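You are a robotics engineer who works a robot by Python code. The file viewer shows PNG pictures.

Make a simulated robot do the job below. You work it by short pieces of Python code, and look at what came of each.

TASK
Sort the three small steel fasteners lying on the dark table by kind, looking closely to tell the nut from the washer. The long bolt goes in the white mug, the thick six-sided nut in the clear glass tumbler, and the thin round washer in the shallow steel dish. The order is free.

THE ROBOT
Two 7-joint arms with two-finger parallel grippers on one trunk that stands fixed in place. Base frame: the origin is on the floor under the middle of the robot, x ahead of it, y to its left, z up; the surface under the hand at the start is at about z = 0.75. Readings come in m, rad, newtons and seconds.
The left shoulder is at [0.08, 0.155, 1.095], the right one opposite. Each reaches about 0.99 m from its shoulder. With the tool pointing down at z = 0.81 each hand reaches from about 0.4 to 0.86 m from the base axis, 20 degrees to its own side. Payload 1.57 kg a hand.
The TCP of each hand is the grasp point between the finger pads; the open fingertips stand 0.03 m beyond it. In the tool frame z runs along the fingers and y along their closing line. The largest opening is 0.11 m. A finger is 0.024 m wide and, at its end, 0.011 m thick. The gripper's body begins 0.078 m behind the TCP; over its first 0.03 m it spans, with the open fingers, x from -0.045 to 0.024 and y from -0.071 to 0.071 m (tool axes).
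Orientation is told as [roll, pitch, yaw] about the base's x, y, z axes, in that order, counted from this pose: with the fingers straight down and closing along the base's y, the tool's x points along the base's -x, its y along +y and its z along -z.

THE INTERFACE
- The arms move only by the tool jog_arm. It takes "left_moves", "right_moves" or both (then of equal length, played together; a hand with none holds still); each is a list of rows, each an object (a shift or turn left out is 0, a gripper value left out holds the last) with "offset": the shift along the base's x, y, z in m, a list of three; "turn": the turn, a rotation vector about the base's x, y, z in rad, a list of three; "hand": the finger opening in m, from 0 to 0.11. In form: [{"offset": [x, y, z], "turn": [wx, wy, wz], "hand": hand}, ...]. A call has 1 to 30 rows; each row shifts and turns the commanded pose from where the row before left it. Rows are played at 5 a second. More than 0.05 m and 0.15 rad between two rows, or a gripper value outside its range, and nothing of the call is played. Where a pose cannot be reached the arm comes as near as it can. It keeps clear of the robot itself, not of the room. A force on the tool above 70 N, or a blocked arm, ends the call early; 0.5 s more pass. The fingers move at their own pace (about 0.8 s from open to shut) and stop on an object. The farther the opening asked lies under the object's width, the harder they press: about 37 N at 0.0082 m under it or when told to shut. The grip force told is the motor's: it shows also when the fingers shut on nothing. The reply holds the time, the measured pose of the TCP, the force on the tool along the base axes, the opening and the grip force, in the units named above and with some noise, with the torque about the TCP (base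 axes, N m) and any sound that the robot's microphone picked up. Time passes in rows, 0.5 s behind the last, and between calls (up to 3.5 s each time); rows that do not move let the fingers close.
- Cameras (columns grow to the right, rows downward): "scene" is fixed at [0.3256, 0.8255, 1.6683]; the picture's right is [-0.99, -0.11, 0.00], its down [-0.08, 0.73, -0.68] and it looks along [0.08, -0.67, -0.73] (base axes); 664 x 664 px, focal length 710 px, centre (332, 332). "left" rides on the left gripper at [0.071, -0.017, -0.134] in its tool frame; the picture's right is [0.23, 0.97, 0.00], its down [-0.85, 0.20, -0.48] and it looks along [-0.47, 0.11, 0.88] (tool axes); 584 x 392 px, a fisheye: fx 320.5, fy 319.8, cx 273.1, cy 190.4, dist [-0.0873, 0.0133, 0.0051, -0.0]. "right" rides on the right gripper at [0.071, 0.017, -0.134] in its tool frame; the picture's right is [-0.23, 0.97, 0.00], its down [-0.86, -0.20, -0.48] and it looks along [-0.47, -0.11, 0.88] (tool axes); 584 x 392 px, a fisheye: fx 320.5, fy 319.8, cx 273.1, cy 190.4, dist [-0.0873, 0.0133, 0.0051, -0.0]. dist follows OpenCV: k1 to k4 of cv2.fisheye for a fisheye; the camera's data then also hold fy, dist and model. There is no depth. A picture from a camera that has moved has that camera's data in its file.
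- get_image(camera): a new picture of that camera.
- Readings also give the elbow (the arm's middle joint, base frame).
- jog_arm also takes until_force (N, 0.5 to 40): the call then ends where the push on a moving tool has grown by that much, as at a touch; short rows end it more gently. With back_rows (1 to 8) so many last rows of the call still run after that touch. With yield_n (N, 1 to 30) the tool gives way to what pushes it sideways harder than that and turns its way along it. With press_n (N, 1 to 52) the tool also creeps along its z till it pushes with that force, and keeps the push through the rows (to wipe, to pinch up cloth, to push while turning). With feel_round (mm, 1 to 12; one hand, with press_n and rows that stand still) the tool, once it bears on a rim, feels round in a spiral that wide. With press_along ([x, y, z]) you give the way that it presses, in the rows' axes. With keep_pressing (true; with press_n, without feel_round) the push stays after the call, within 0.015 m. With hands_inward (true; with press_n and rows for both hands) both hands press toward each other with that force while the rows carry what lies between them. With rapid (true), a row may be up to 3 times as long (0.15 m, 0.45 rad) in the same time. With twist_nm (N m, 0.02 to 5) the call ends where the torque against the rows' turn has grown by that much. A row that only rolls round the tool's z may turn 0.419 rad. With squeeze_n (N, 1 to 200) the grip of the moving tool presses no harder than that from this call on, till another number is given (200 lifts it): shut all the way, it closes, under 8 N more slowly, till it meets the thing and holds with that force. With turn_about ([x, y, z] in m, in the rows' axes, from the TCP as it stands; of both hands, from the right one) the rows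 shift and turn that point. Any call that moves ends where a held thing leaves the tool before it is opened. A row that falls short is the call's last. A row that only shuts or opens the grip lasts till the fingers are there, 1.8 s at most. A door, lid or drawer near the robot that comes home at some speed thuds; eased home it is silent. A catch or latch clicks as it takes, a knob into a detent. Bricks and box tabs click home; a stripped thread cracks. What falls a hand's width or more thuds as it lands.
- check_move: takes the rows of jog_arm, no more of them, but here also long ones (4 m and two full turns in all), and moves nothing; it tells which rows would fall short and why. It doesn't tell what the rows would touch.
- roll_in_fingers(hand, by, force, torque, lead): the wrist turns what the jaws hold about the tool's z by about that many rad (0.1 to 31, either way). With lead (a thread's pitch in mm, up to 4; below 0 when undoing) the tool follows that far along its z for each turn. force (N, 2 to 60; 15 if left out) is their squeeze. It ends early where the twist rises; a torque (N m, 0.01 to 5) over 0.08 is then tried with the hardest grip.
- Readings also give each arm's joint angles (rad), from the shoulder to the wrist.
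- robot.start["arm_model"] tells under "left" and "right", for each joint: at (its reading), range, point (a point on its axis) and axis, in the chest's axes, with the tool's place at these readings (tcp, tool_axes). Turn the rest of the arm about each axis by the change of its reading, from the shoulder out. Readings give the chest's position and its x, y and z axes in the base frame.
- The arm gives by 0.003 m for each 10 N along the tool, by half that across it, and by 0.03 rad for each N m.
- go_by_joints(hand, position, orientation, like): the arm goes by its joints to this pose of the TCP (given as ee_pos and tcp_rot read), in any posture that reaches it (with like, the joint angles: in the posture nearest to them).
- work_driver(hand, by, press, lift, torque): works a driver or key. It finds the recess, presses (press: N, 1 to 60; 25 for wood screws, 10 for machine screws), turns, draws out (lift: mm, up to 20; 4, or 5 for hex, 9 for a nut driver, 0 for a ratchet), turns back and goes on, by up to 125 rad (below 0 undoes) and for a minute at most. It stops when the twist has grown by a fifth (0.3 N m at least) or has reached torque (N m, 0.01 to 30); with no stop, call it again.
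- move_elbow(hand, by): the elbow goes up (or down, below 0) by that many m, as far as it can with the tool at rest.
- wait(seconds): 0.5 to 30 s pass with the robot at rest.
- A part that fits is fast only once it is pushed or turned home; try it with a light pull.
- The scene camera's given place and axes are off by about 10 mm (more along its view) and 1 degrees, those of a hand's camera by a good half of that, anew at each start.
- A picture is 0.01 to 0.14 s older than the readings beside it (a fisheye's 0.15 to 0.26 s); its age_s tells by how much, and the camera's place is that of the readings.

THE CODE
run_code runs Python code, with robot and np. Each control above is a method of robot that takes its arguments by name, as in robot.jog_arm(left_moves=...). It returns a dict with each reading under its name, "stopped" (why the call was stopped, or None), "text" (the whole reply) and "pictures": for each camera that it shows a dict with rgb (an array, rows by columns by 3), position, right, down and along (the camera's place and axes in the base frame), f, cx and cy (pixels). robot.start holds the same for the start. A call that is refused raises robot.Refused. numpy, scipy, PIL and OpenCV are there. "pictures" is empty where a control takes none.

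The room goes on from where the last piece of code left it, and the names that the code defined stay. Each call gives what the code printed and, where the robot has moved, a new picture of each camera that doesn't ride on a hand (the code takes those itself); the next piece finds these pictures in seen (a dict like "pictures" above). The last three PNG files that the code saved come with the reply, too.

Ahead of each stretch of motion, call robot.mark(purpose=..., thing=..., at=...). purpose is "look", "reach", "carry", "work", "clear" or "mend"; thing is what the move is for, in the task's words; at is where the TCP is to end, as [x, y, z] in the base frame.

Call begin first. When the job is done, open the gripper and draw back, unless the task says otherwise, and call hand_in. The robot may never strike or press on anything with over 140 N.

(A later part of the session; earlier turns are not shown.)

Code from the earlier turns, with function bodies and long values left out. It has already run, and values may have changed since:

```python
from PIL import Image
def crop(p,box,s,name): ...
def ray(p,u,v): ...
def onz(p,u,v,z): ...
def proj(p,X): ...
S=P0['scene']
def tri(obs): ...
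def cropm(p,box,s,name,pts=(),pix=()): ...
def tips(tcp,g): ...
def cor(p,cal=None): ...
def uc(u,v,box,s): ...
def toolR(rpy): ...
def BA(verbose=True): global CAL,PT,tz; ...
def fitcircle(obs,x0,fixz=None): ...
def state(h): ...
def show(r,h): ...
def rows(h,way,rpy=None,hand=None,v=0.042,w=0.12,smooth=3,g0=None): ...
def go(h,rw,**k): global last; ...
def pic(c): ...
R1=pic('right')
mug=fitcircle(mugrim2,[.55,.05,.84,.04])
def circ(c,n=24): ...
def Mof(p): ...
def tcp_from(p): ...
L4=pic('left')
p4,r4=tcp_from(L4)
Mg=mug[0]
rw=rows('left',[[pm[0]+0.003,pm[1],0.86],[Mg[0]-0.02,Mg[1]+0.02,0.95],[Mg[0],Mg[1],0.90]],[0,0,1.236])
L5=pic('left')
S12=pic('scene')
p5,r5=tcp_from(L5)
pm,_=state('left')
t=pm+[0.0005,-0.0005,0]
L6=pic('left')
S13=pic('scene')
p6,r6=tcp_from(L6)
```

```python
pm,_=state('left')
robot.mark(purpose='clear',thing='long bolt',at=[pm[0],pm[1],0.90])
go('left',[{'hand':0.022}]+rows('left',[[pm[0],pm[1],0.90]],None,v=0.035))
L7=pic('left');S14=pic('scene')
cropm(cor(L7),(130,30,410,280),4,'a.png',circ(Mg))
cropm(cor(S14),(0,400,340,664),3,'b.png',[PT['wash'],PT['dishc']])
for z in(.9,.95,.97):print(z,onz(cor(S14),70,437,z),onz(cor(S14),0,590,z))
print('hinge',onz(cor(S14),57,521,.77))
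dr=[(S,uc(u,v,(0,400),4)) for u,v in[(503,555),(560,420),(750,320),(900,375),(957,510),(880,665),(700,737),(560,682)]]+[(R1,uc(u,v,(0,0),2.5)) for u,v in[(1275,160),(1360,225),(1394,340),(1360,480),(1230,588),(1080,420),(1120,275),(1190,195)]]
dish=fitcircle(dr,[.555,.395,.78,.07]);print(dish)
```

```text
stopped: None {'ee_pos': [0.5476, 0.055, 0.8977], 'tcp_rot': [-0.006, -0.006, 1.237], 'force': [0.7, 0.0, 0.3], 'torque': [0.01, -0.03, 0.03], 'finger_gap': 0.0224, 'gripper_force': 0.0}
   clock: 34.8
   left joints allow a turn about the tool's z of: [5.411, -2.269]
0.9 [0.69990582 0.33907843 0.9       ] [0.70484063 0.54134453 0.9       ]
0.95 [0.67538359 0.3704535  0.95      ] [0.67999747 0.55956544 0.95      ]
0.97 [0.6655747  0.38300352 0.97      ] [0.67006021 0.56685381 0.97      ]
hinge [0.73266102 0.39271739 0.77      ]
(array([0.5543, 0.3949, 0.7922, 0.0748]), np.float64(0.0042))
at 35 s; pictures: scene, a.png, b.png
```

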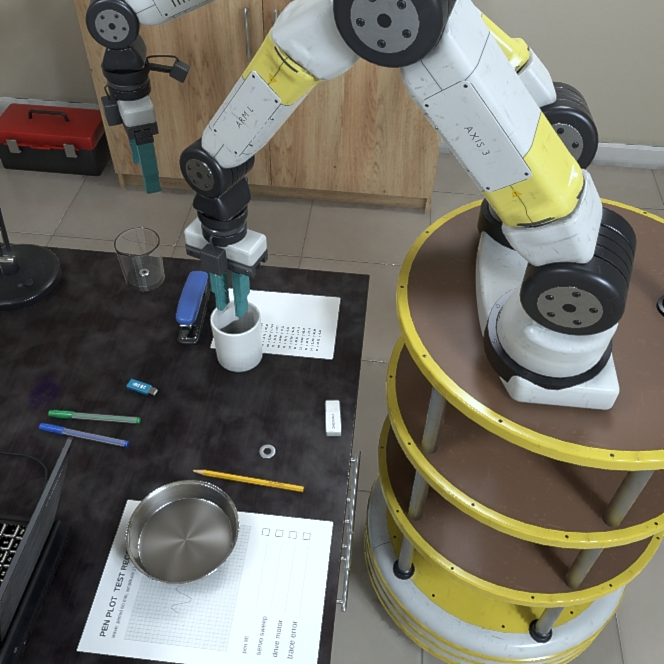

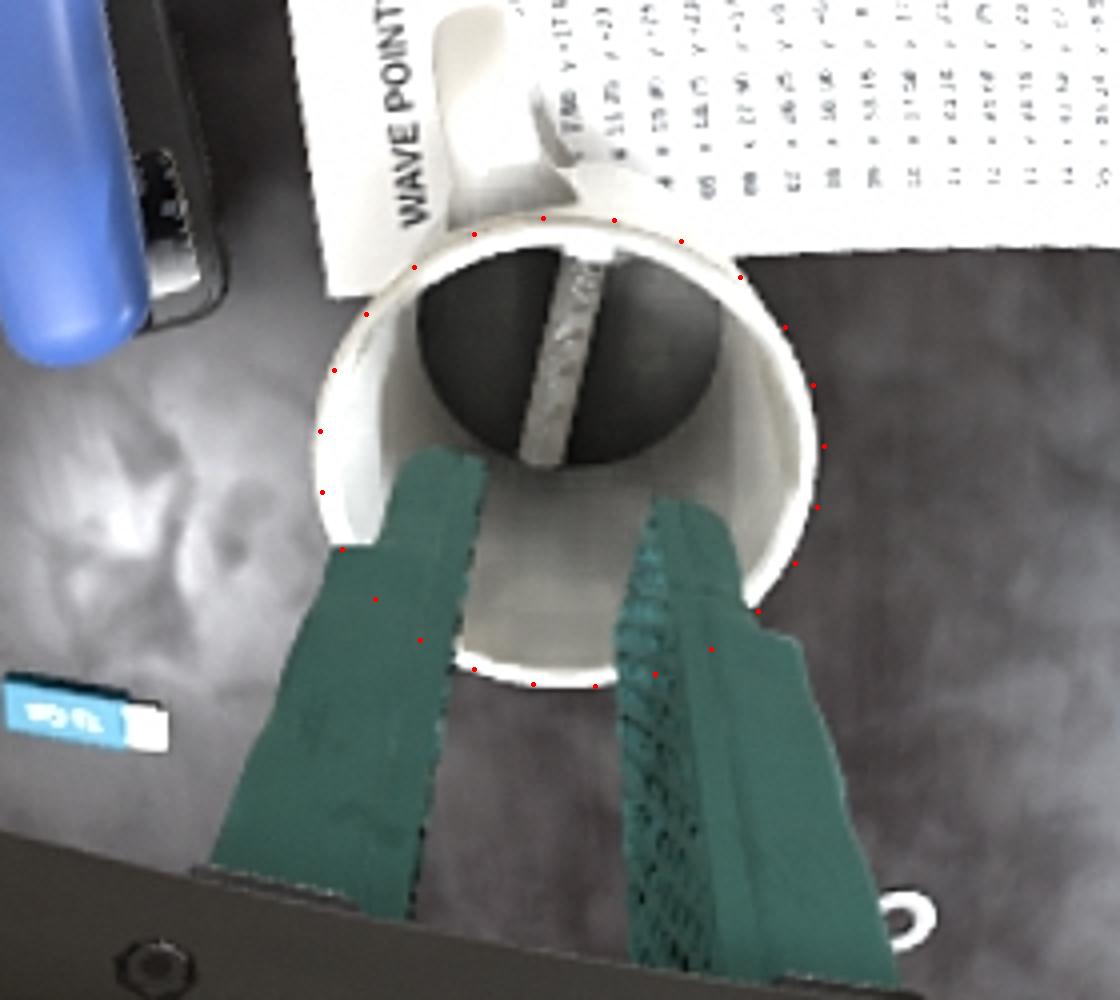

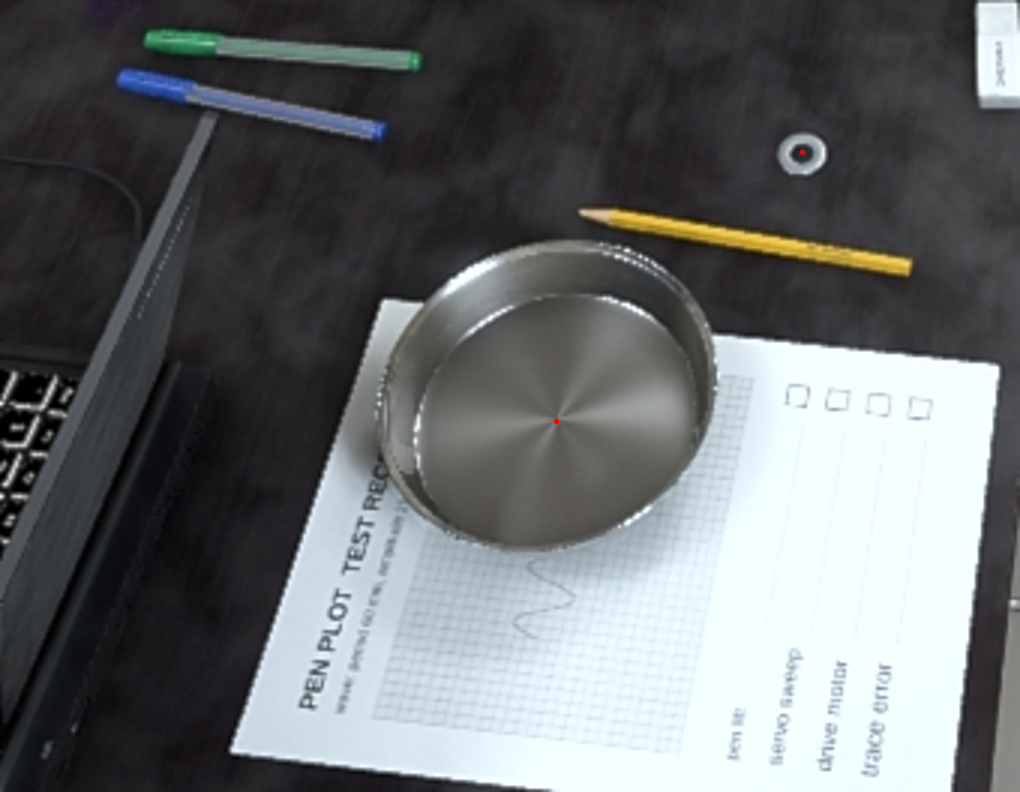

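```python
robot.mark(purpose='reach',thing='thin round washer',at=[0.468,0.2365,0.781])
go('left',rows('left',[[0.49,0.19,0.905],[0.468,0.2365,0.85],[0.468,0.2365,0.802]],None,hand=0.044))
L8=pic('left');S15=pic('scene');p8,r8=tcp_from(L8);print(p8,r8.as_euler('xyz'))
cropm(cor(L8),(160,60,400,260),5,'b.png',[PT['wash'],[p8[0],p8[1],tz+.001]])
```

```text
stopped: None {'ee_pos': [0.4684, 0.2388, 0.8017], 'tcp_rot': [-0.008, -0.001, 1.235], 'force': [-0.2, -0.2, -0.6], 'torque': [-0.03, 0.01, 0.03], 'finger_gap': 0.0443, 'gripper_force': 0.1}
   clock: 37.3
   left joints allow a turn about the tool's z of: [5.236, -3.142]
[0.46831081 0.23996593 0.8024156 ] [-6.77730785e-03  4.93738466e-04  1.23696249e+00]
at 37 s; pictures: scene, b.png
```

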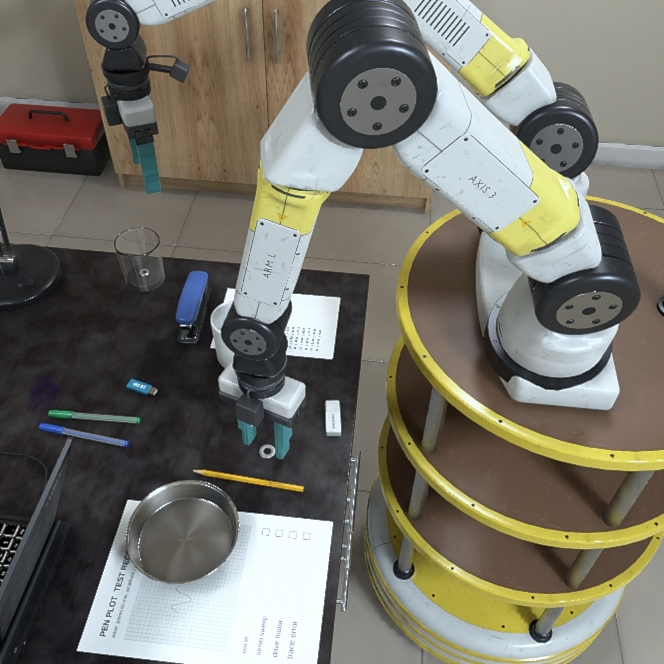

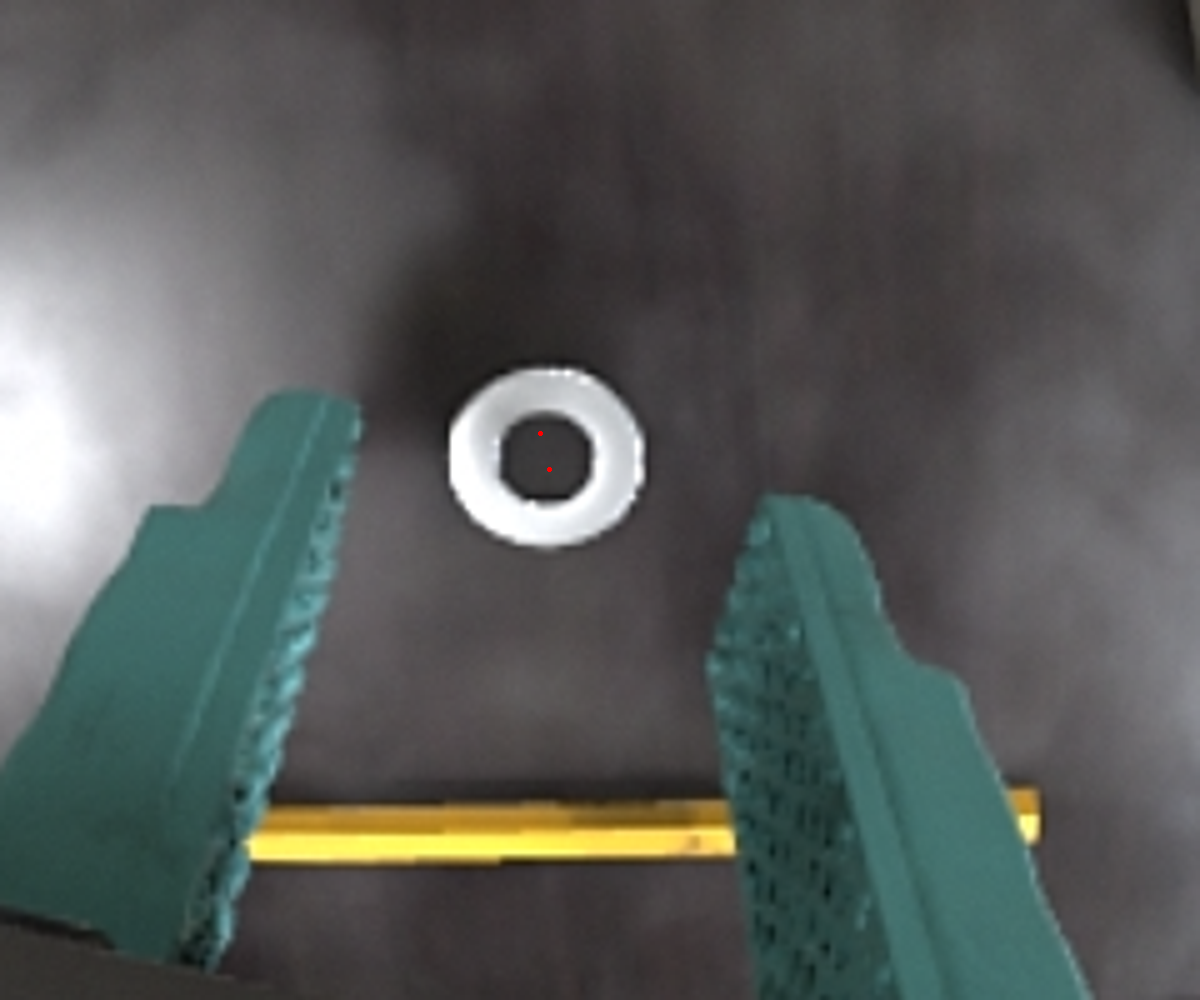

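```python
W=onz(cor(L8),*uc(546,457,(160,60),5),tz+.001);print(W,W-p8)
e1=onz(cor(L8),*uc(448,457,(160,60),5),tz+.001);e2=onz(cor(L8),*uc(646,457,(160,60),5),tz+.001);print('OD',np.linalg.norm(e1-e2))
d=(W-p8)
rw=[{'offset':[d[0]/3,d[1]/3,-0.005],'turn':[0.001,0,0]} for _ in range(3)]+[{'offset':[0,0,-0.002]}]+[{'offset':[0,0,-0.0012]}]*9
go('left',rw,until_force=3)
L9=pic('left');p9,r9=tcp_from(L9);print(p9)
cropm(cor(L9),(160,60,400,260),5,'b.png',[[p9[0],p9[1],tz+.001]])
```

```text
[0.46848781 0.23821857 0.75247784] [ 0.000177   -0.00174736 -0.04993777]
OD 0.024246988934479692
stopped: stopped in row 10 (left hand): the force on the tool changed by as much as was asked; the commanded pose now lies on the row's line, as far along as the tool got {'ee_pos': [0.4689, 0.2336, 0.7798], 'tcp_rot': [-0.008, -0.001, 1.235], 'force': [0.0, -0.2, 0.0], 'torque': [-0.01, -0.01, -0.05], 'finger_gap': 0.0443, 'gripper_force': 0.1}
   clock: 39.9
   left joints allow a turn about the tool's z of: [5.236, -3.142]
   stopped in row 10 (left hand): the force on the tool changed by as much as was asked; the commanded pose now lies on the row's line, as far along as the tool got
[0.46867754 0.23687646 0.781934  ]
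at 40 s; pictures: scene, b.png
```

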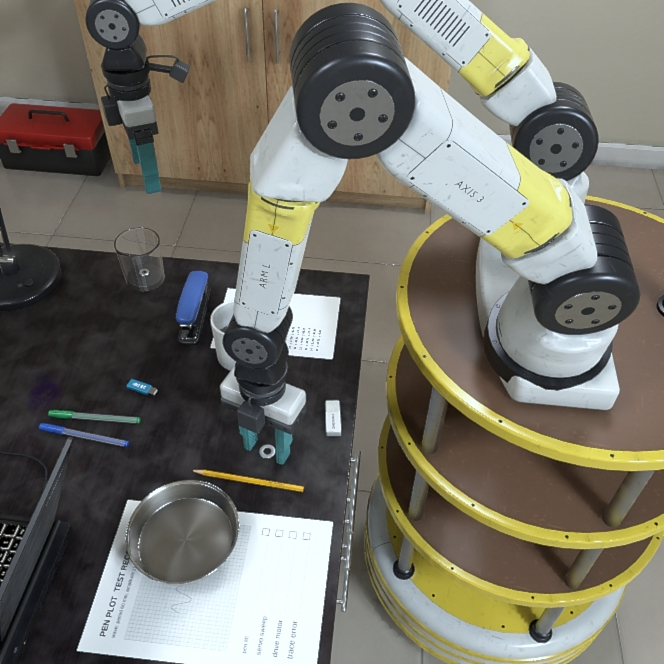

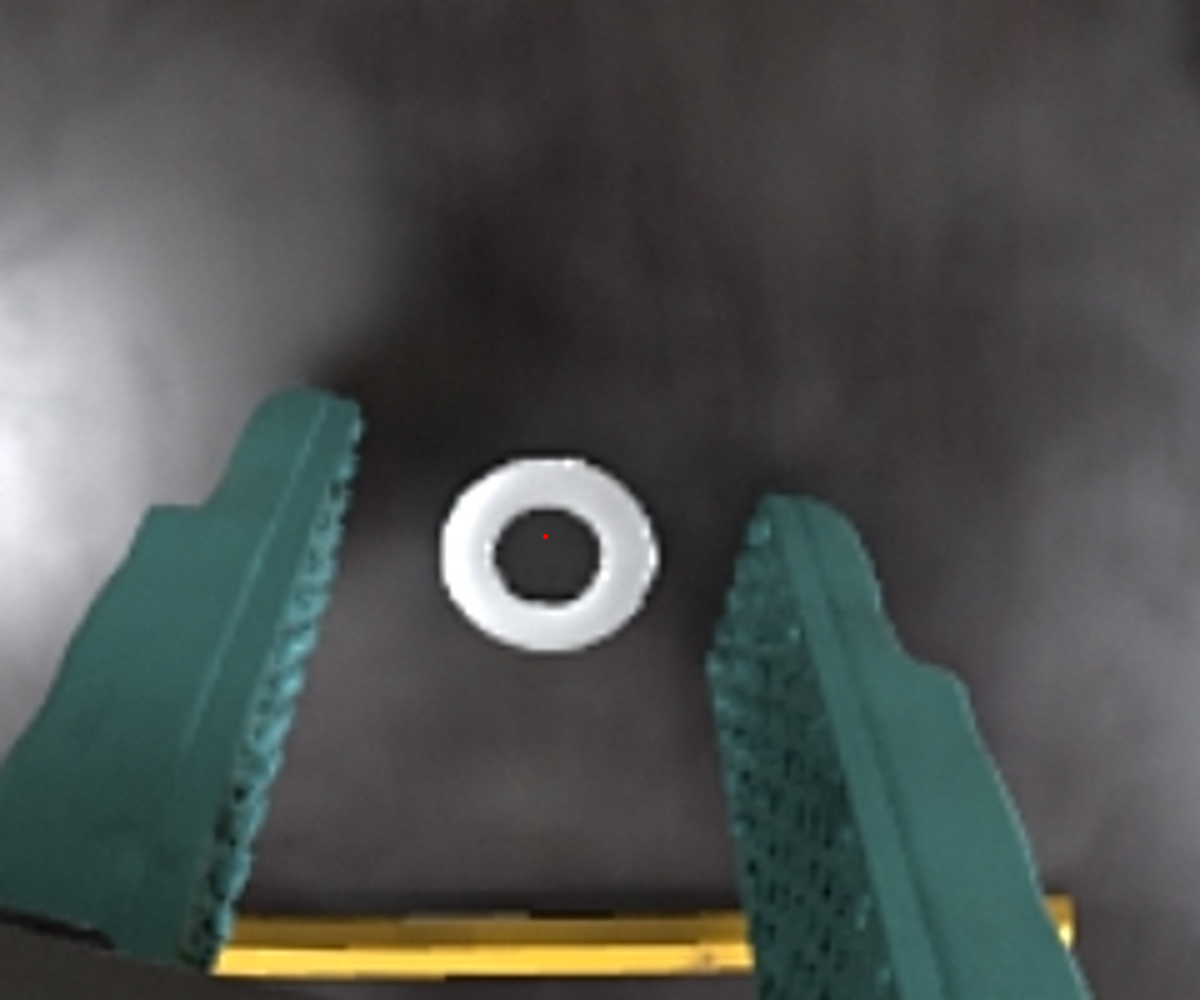

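```python
go('left',[{'offset':[0,0,0]},{'offset':[0,0,0]},{'hand':0.0}],press_n=2,squeeze_n=14)
L10=pic('left');p10,r10=tcp_from(L10);print(p10)
cropm(cor(L10),(160,60,400,260),5,'b.png',[[p10[0],p10[1],tz+.001]])
```

```text
stopped: None {'ee_pos': [0.4686, 0.2337, 0.7794], 'tcp_rot': [0.0, -0.003, 1.235], 'force': [-0.9, -0.8, 2.9], 'torque': [-0.02, 0.15, 0.01], 'finger_gap': 0.023, 'gripper_force': 11.2}
   clock: 42.8
   left joints allow a turn about the tool's z of: [5.236, -3.142]
[0.46776516 0.23735137 0.7807483 ]
at 43 s; pictures: scene, b.png
```

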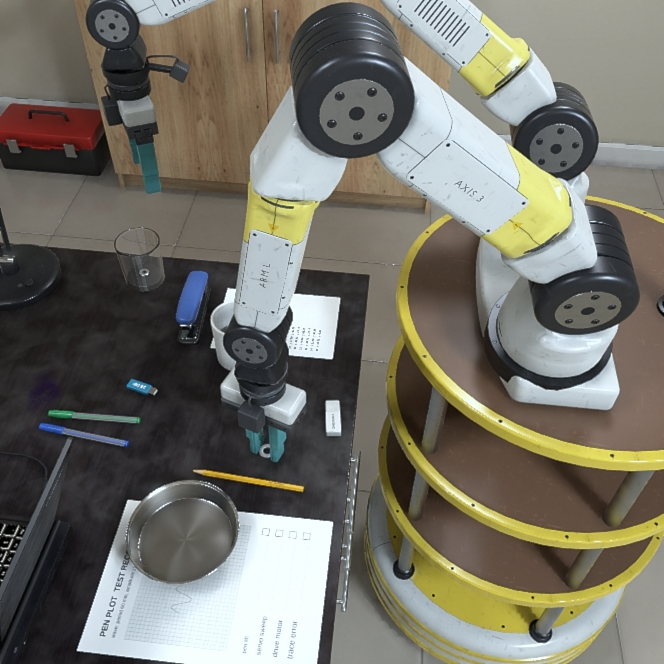

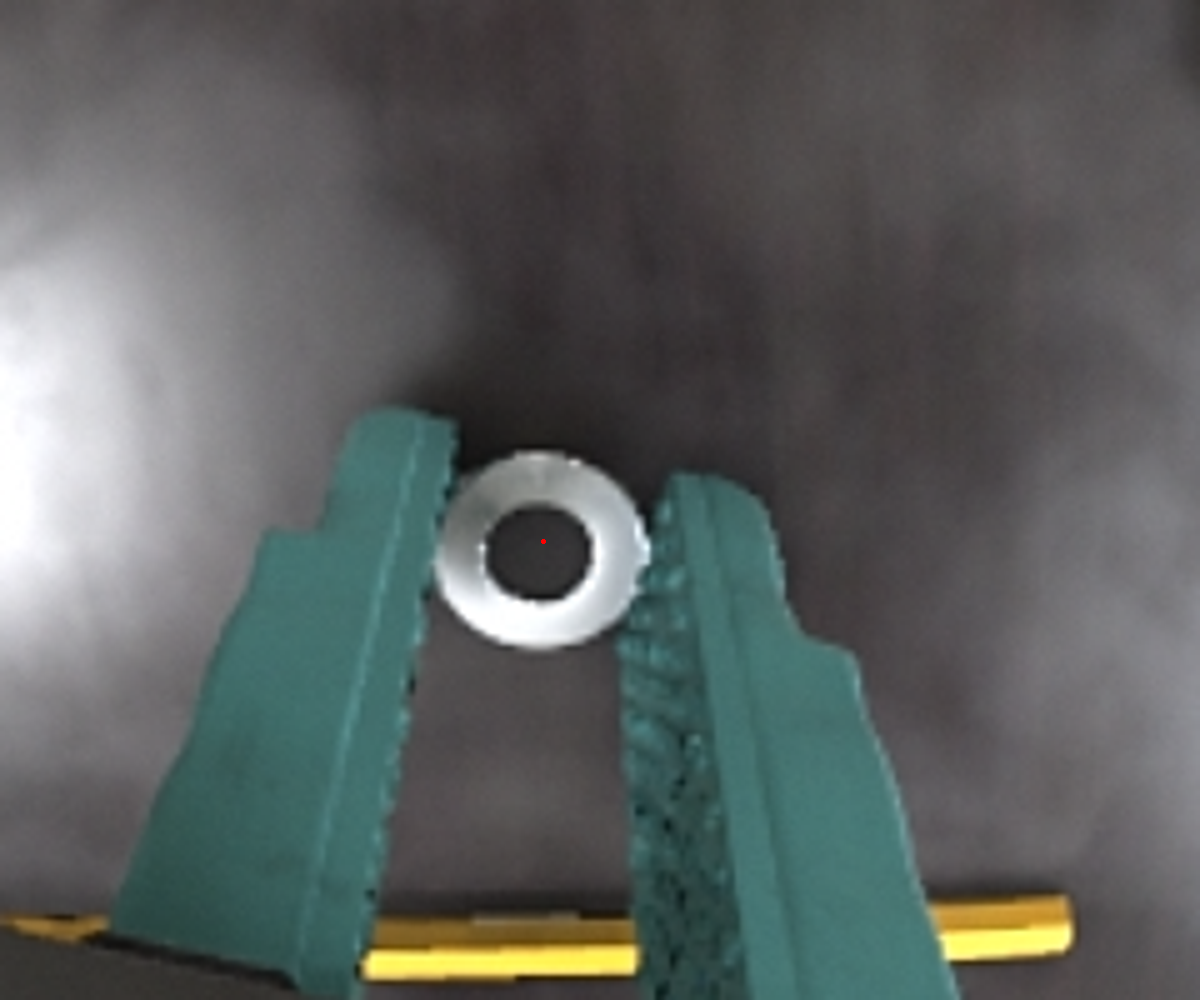

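```python
pm,_=state('left')
robot.mark(purpose='carry',thing='thin round washer',at=[0.546,0.391,0.793])
rw=rows('left',[[pm[0],pm[1],0.862],[0.546,0.391,0.862],[0.546,0.391,0.793]],None,v=0.028)
print((pm+np.cumsum([q['offset'] for q in rw],0)).round(3))
go('left',rw)
L11=pic('left')
cropm(cor(L11),(0,0,584,392),2.5,'b.png',[PT['dishc']]+circ(dish[0]))
```

```text
[[0.469 0.234 0.79 ]
 [0.469 0.234 0.812]
 [0.472 0.24  0.838]
 [0.481 0.259 0.854]
 [0.493 0.283 0.86 ]
 [0.505 0.307 0.862]
 [0.517 0.332 0.861]
 [0.529 0.356 0.858]
 [0.54  0.379 0.849]
 [0.546 0.39  0.826]
 [0.546 0.391 0.804]
 [0.546 0.391 0.793]]
stopped: None {'ee_pos': [0.5458, 0.3918, 0.7951], 'tcp_rot': [-0.004, -0.009, 1.231], 'force': [-0.4, 0.1, -0.8], 'torque': [-0.01, 0.0, -0.03], 'finger_gap': 0.023, 'gripper_force': 10.7}
   clock: 45.7
   left joints allow a turn about the tool's z of: [4.712, -3.142]
at 46 s; pictures: scene, b.png
```

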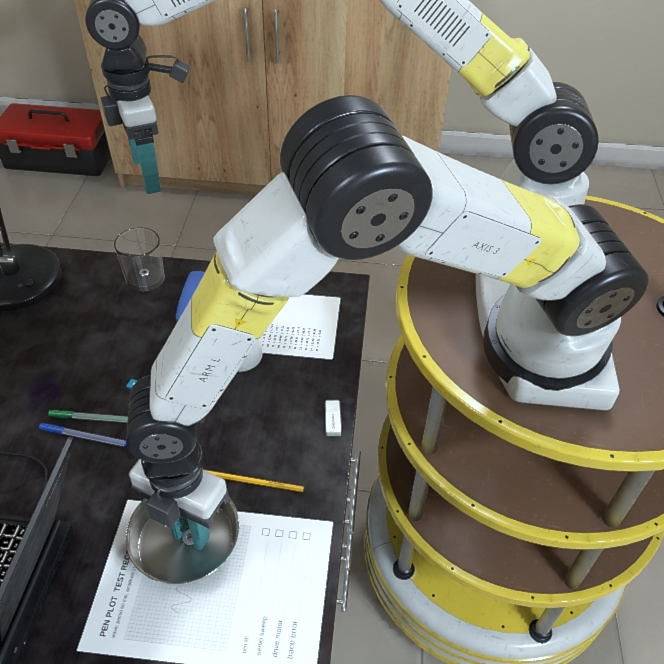

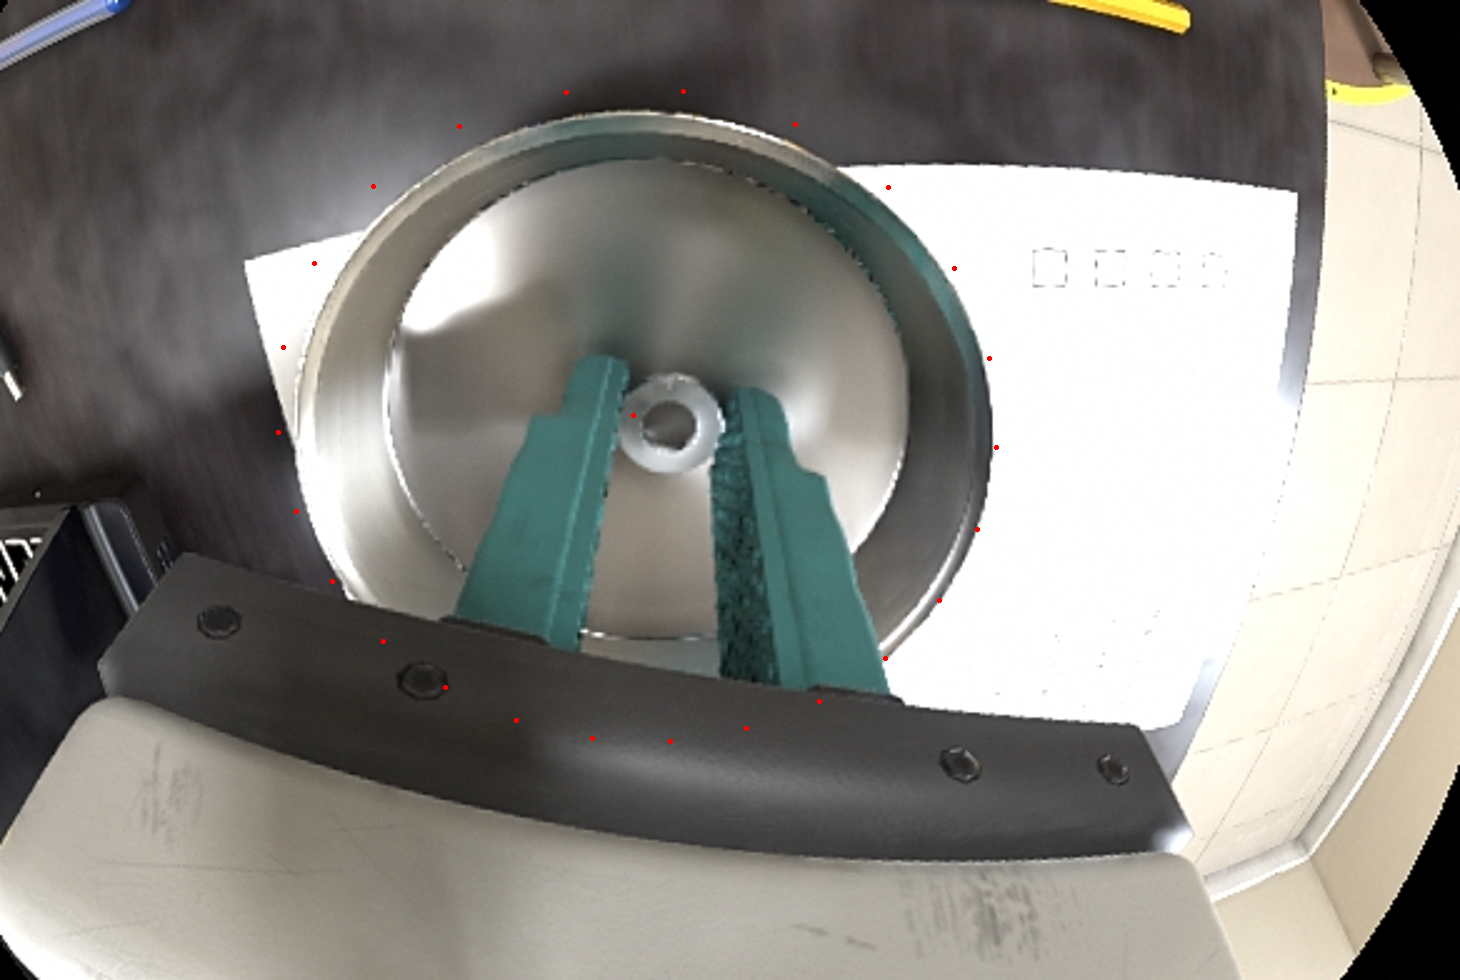

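```python
pm,_=state('left')
robot.mark(purpose='clear',thing='thin round washer',at=[0.45,0.38,0.98])
rw=rows('left',[[pm[0],pm[1],0.89],[0.45,0.38,0.98]],None,v=0.04)
for q,z in zip(rw,pm[2]+np.cumsum([q['offset'][2] for q in rw])):
    if z>0.88:q['hand']=0.08
go('left',[{'hand':0.038}]+rw)
L12=pic('left');S16=pic('scene');R10=pic('right')
cropm(cor(L12),(0,0,584,392),2.5,'a.png')
cropm(cor(R10),(0,0,584,392),2.5,'b.png')
im=np.hstack([S['rgb'][200:,:380],S16['rgb'][200:,:380]]);Image.fromarray(im).resize((1520,928),Image.BICUBIC).save('c.png')
```

```text
stopped: None {'ee_pos': [0.4539, 0.3819, 0.9774], 'tcp_rot': [-0.006, -0.004, 1.234], 'force': [0.0, -0.4, -0.4], 'torque': [0.02, -0.01, 0.02], 'finger_gap': 0.08, 'gripper_force': 0.0}
   clock: 48.4
   left joints allow a turn about the tool's z of: [4.712, -3.316]
at 48 s; pictures: scene, a.png, b.png, c.png
```

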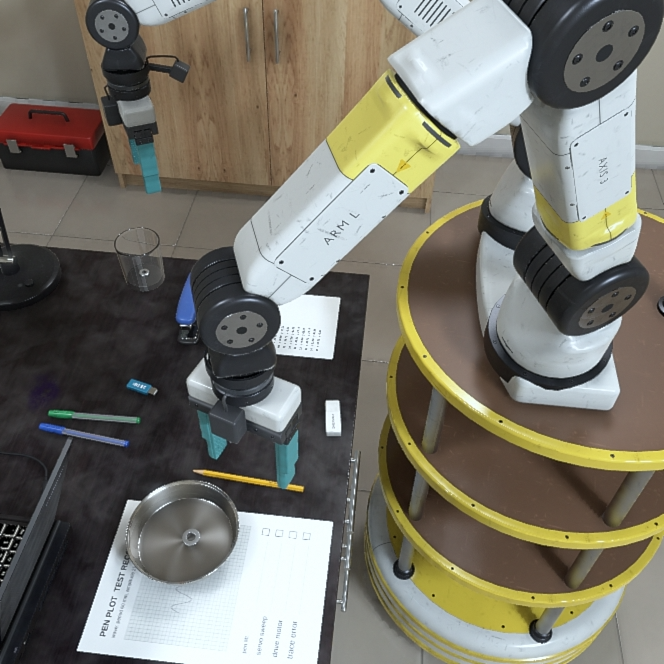

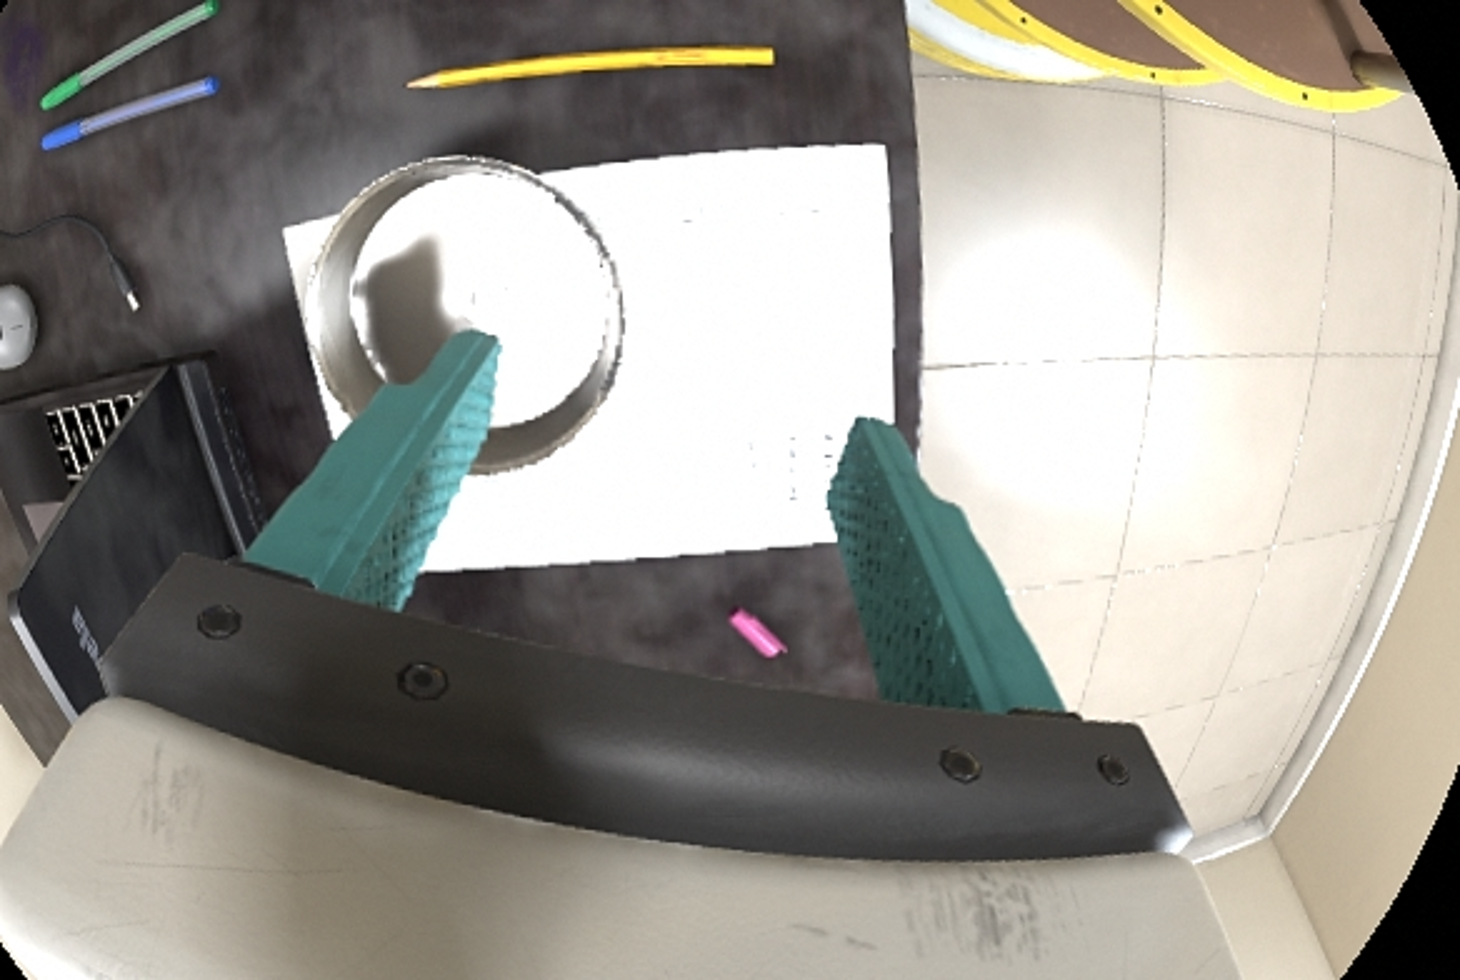

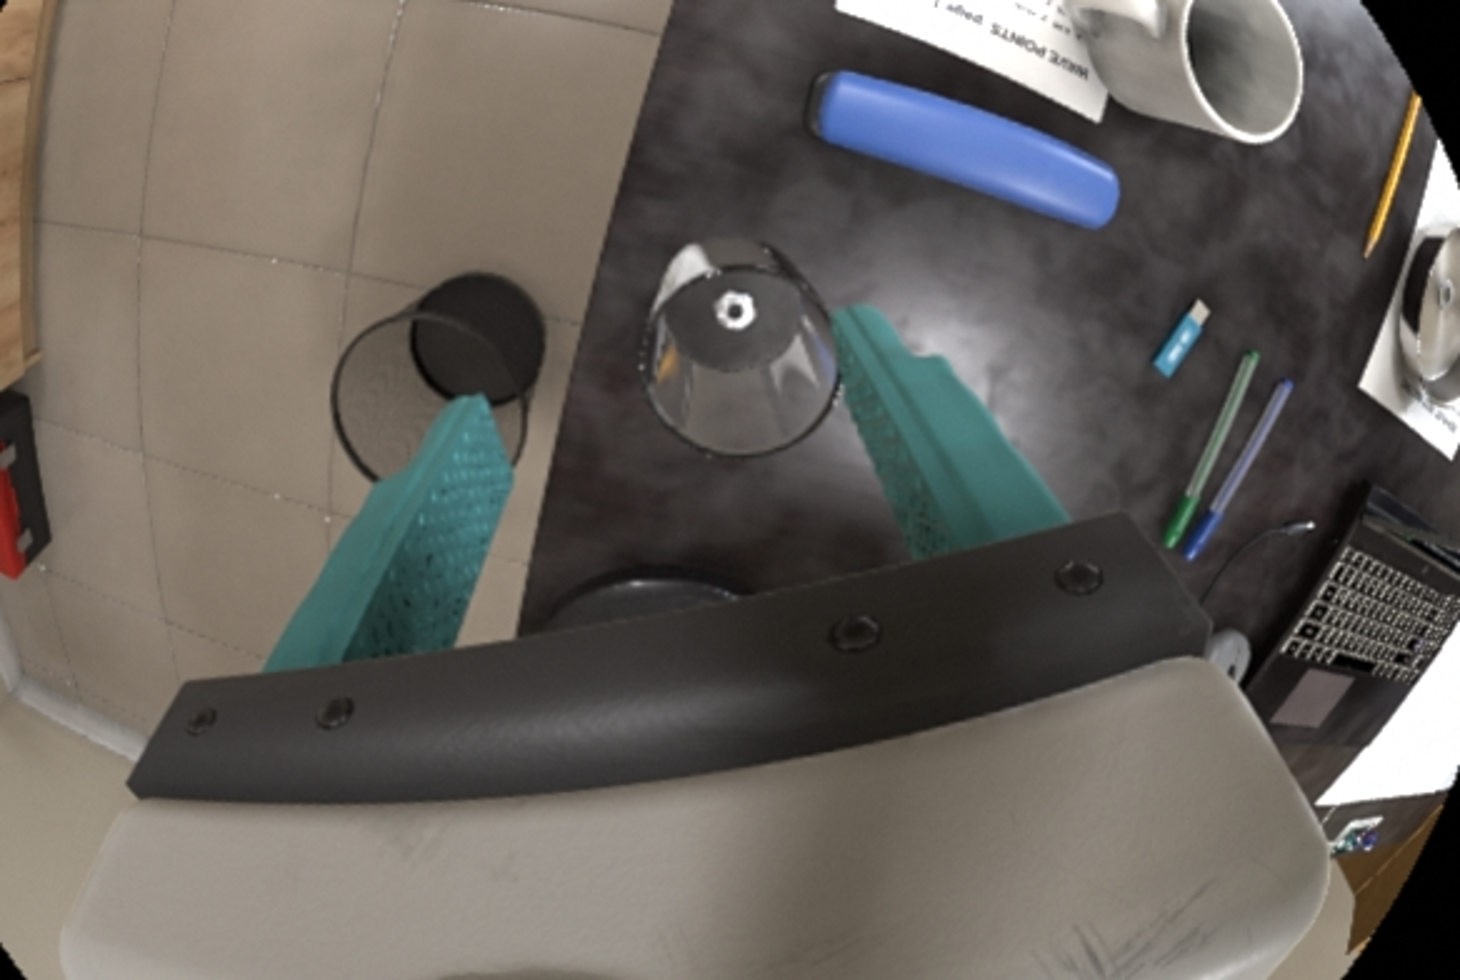

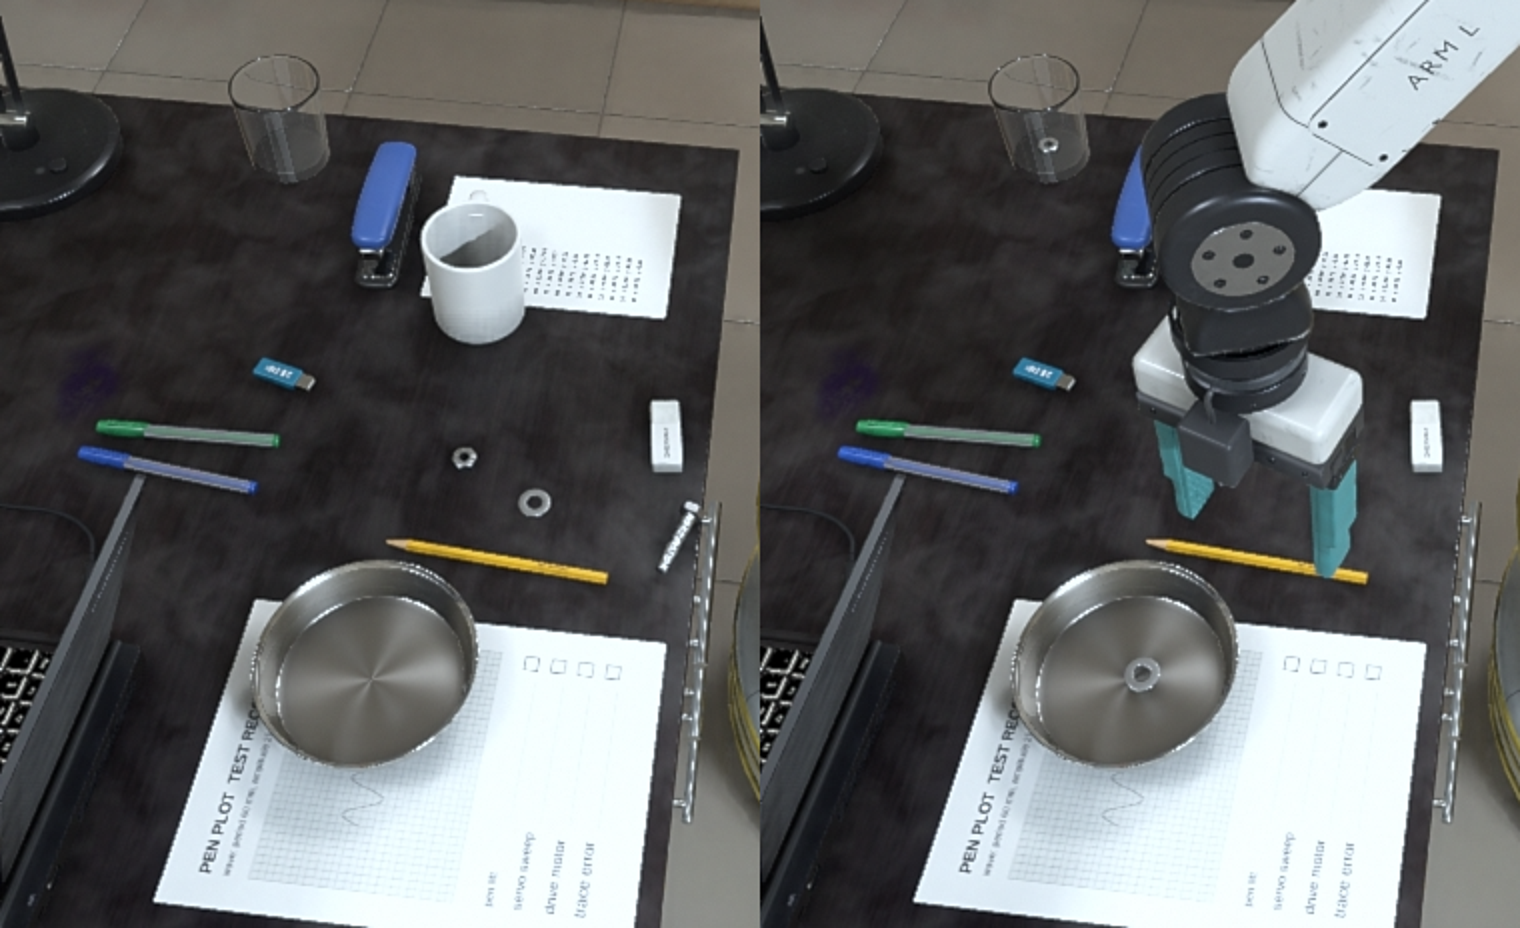

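Request:
hand_in()

```text
Handed in.
```

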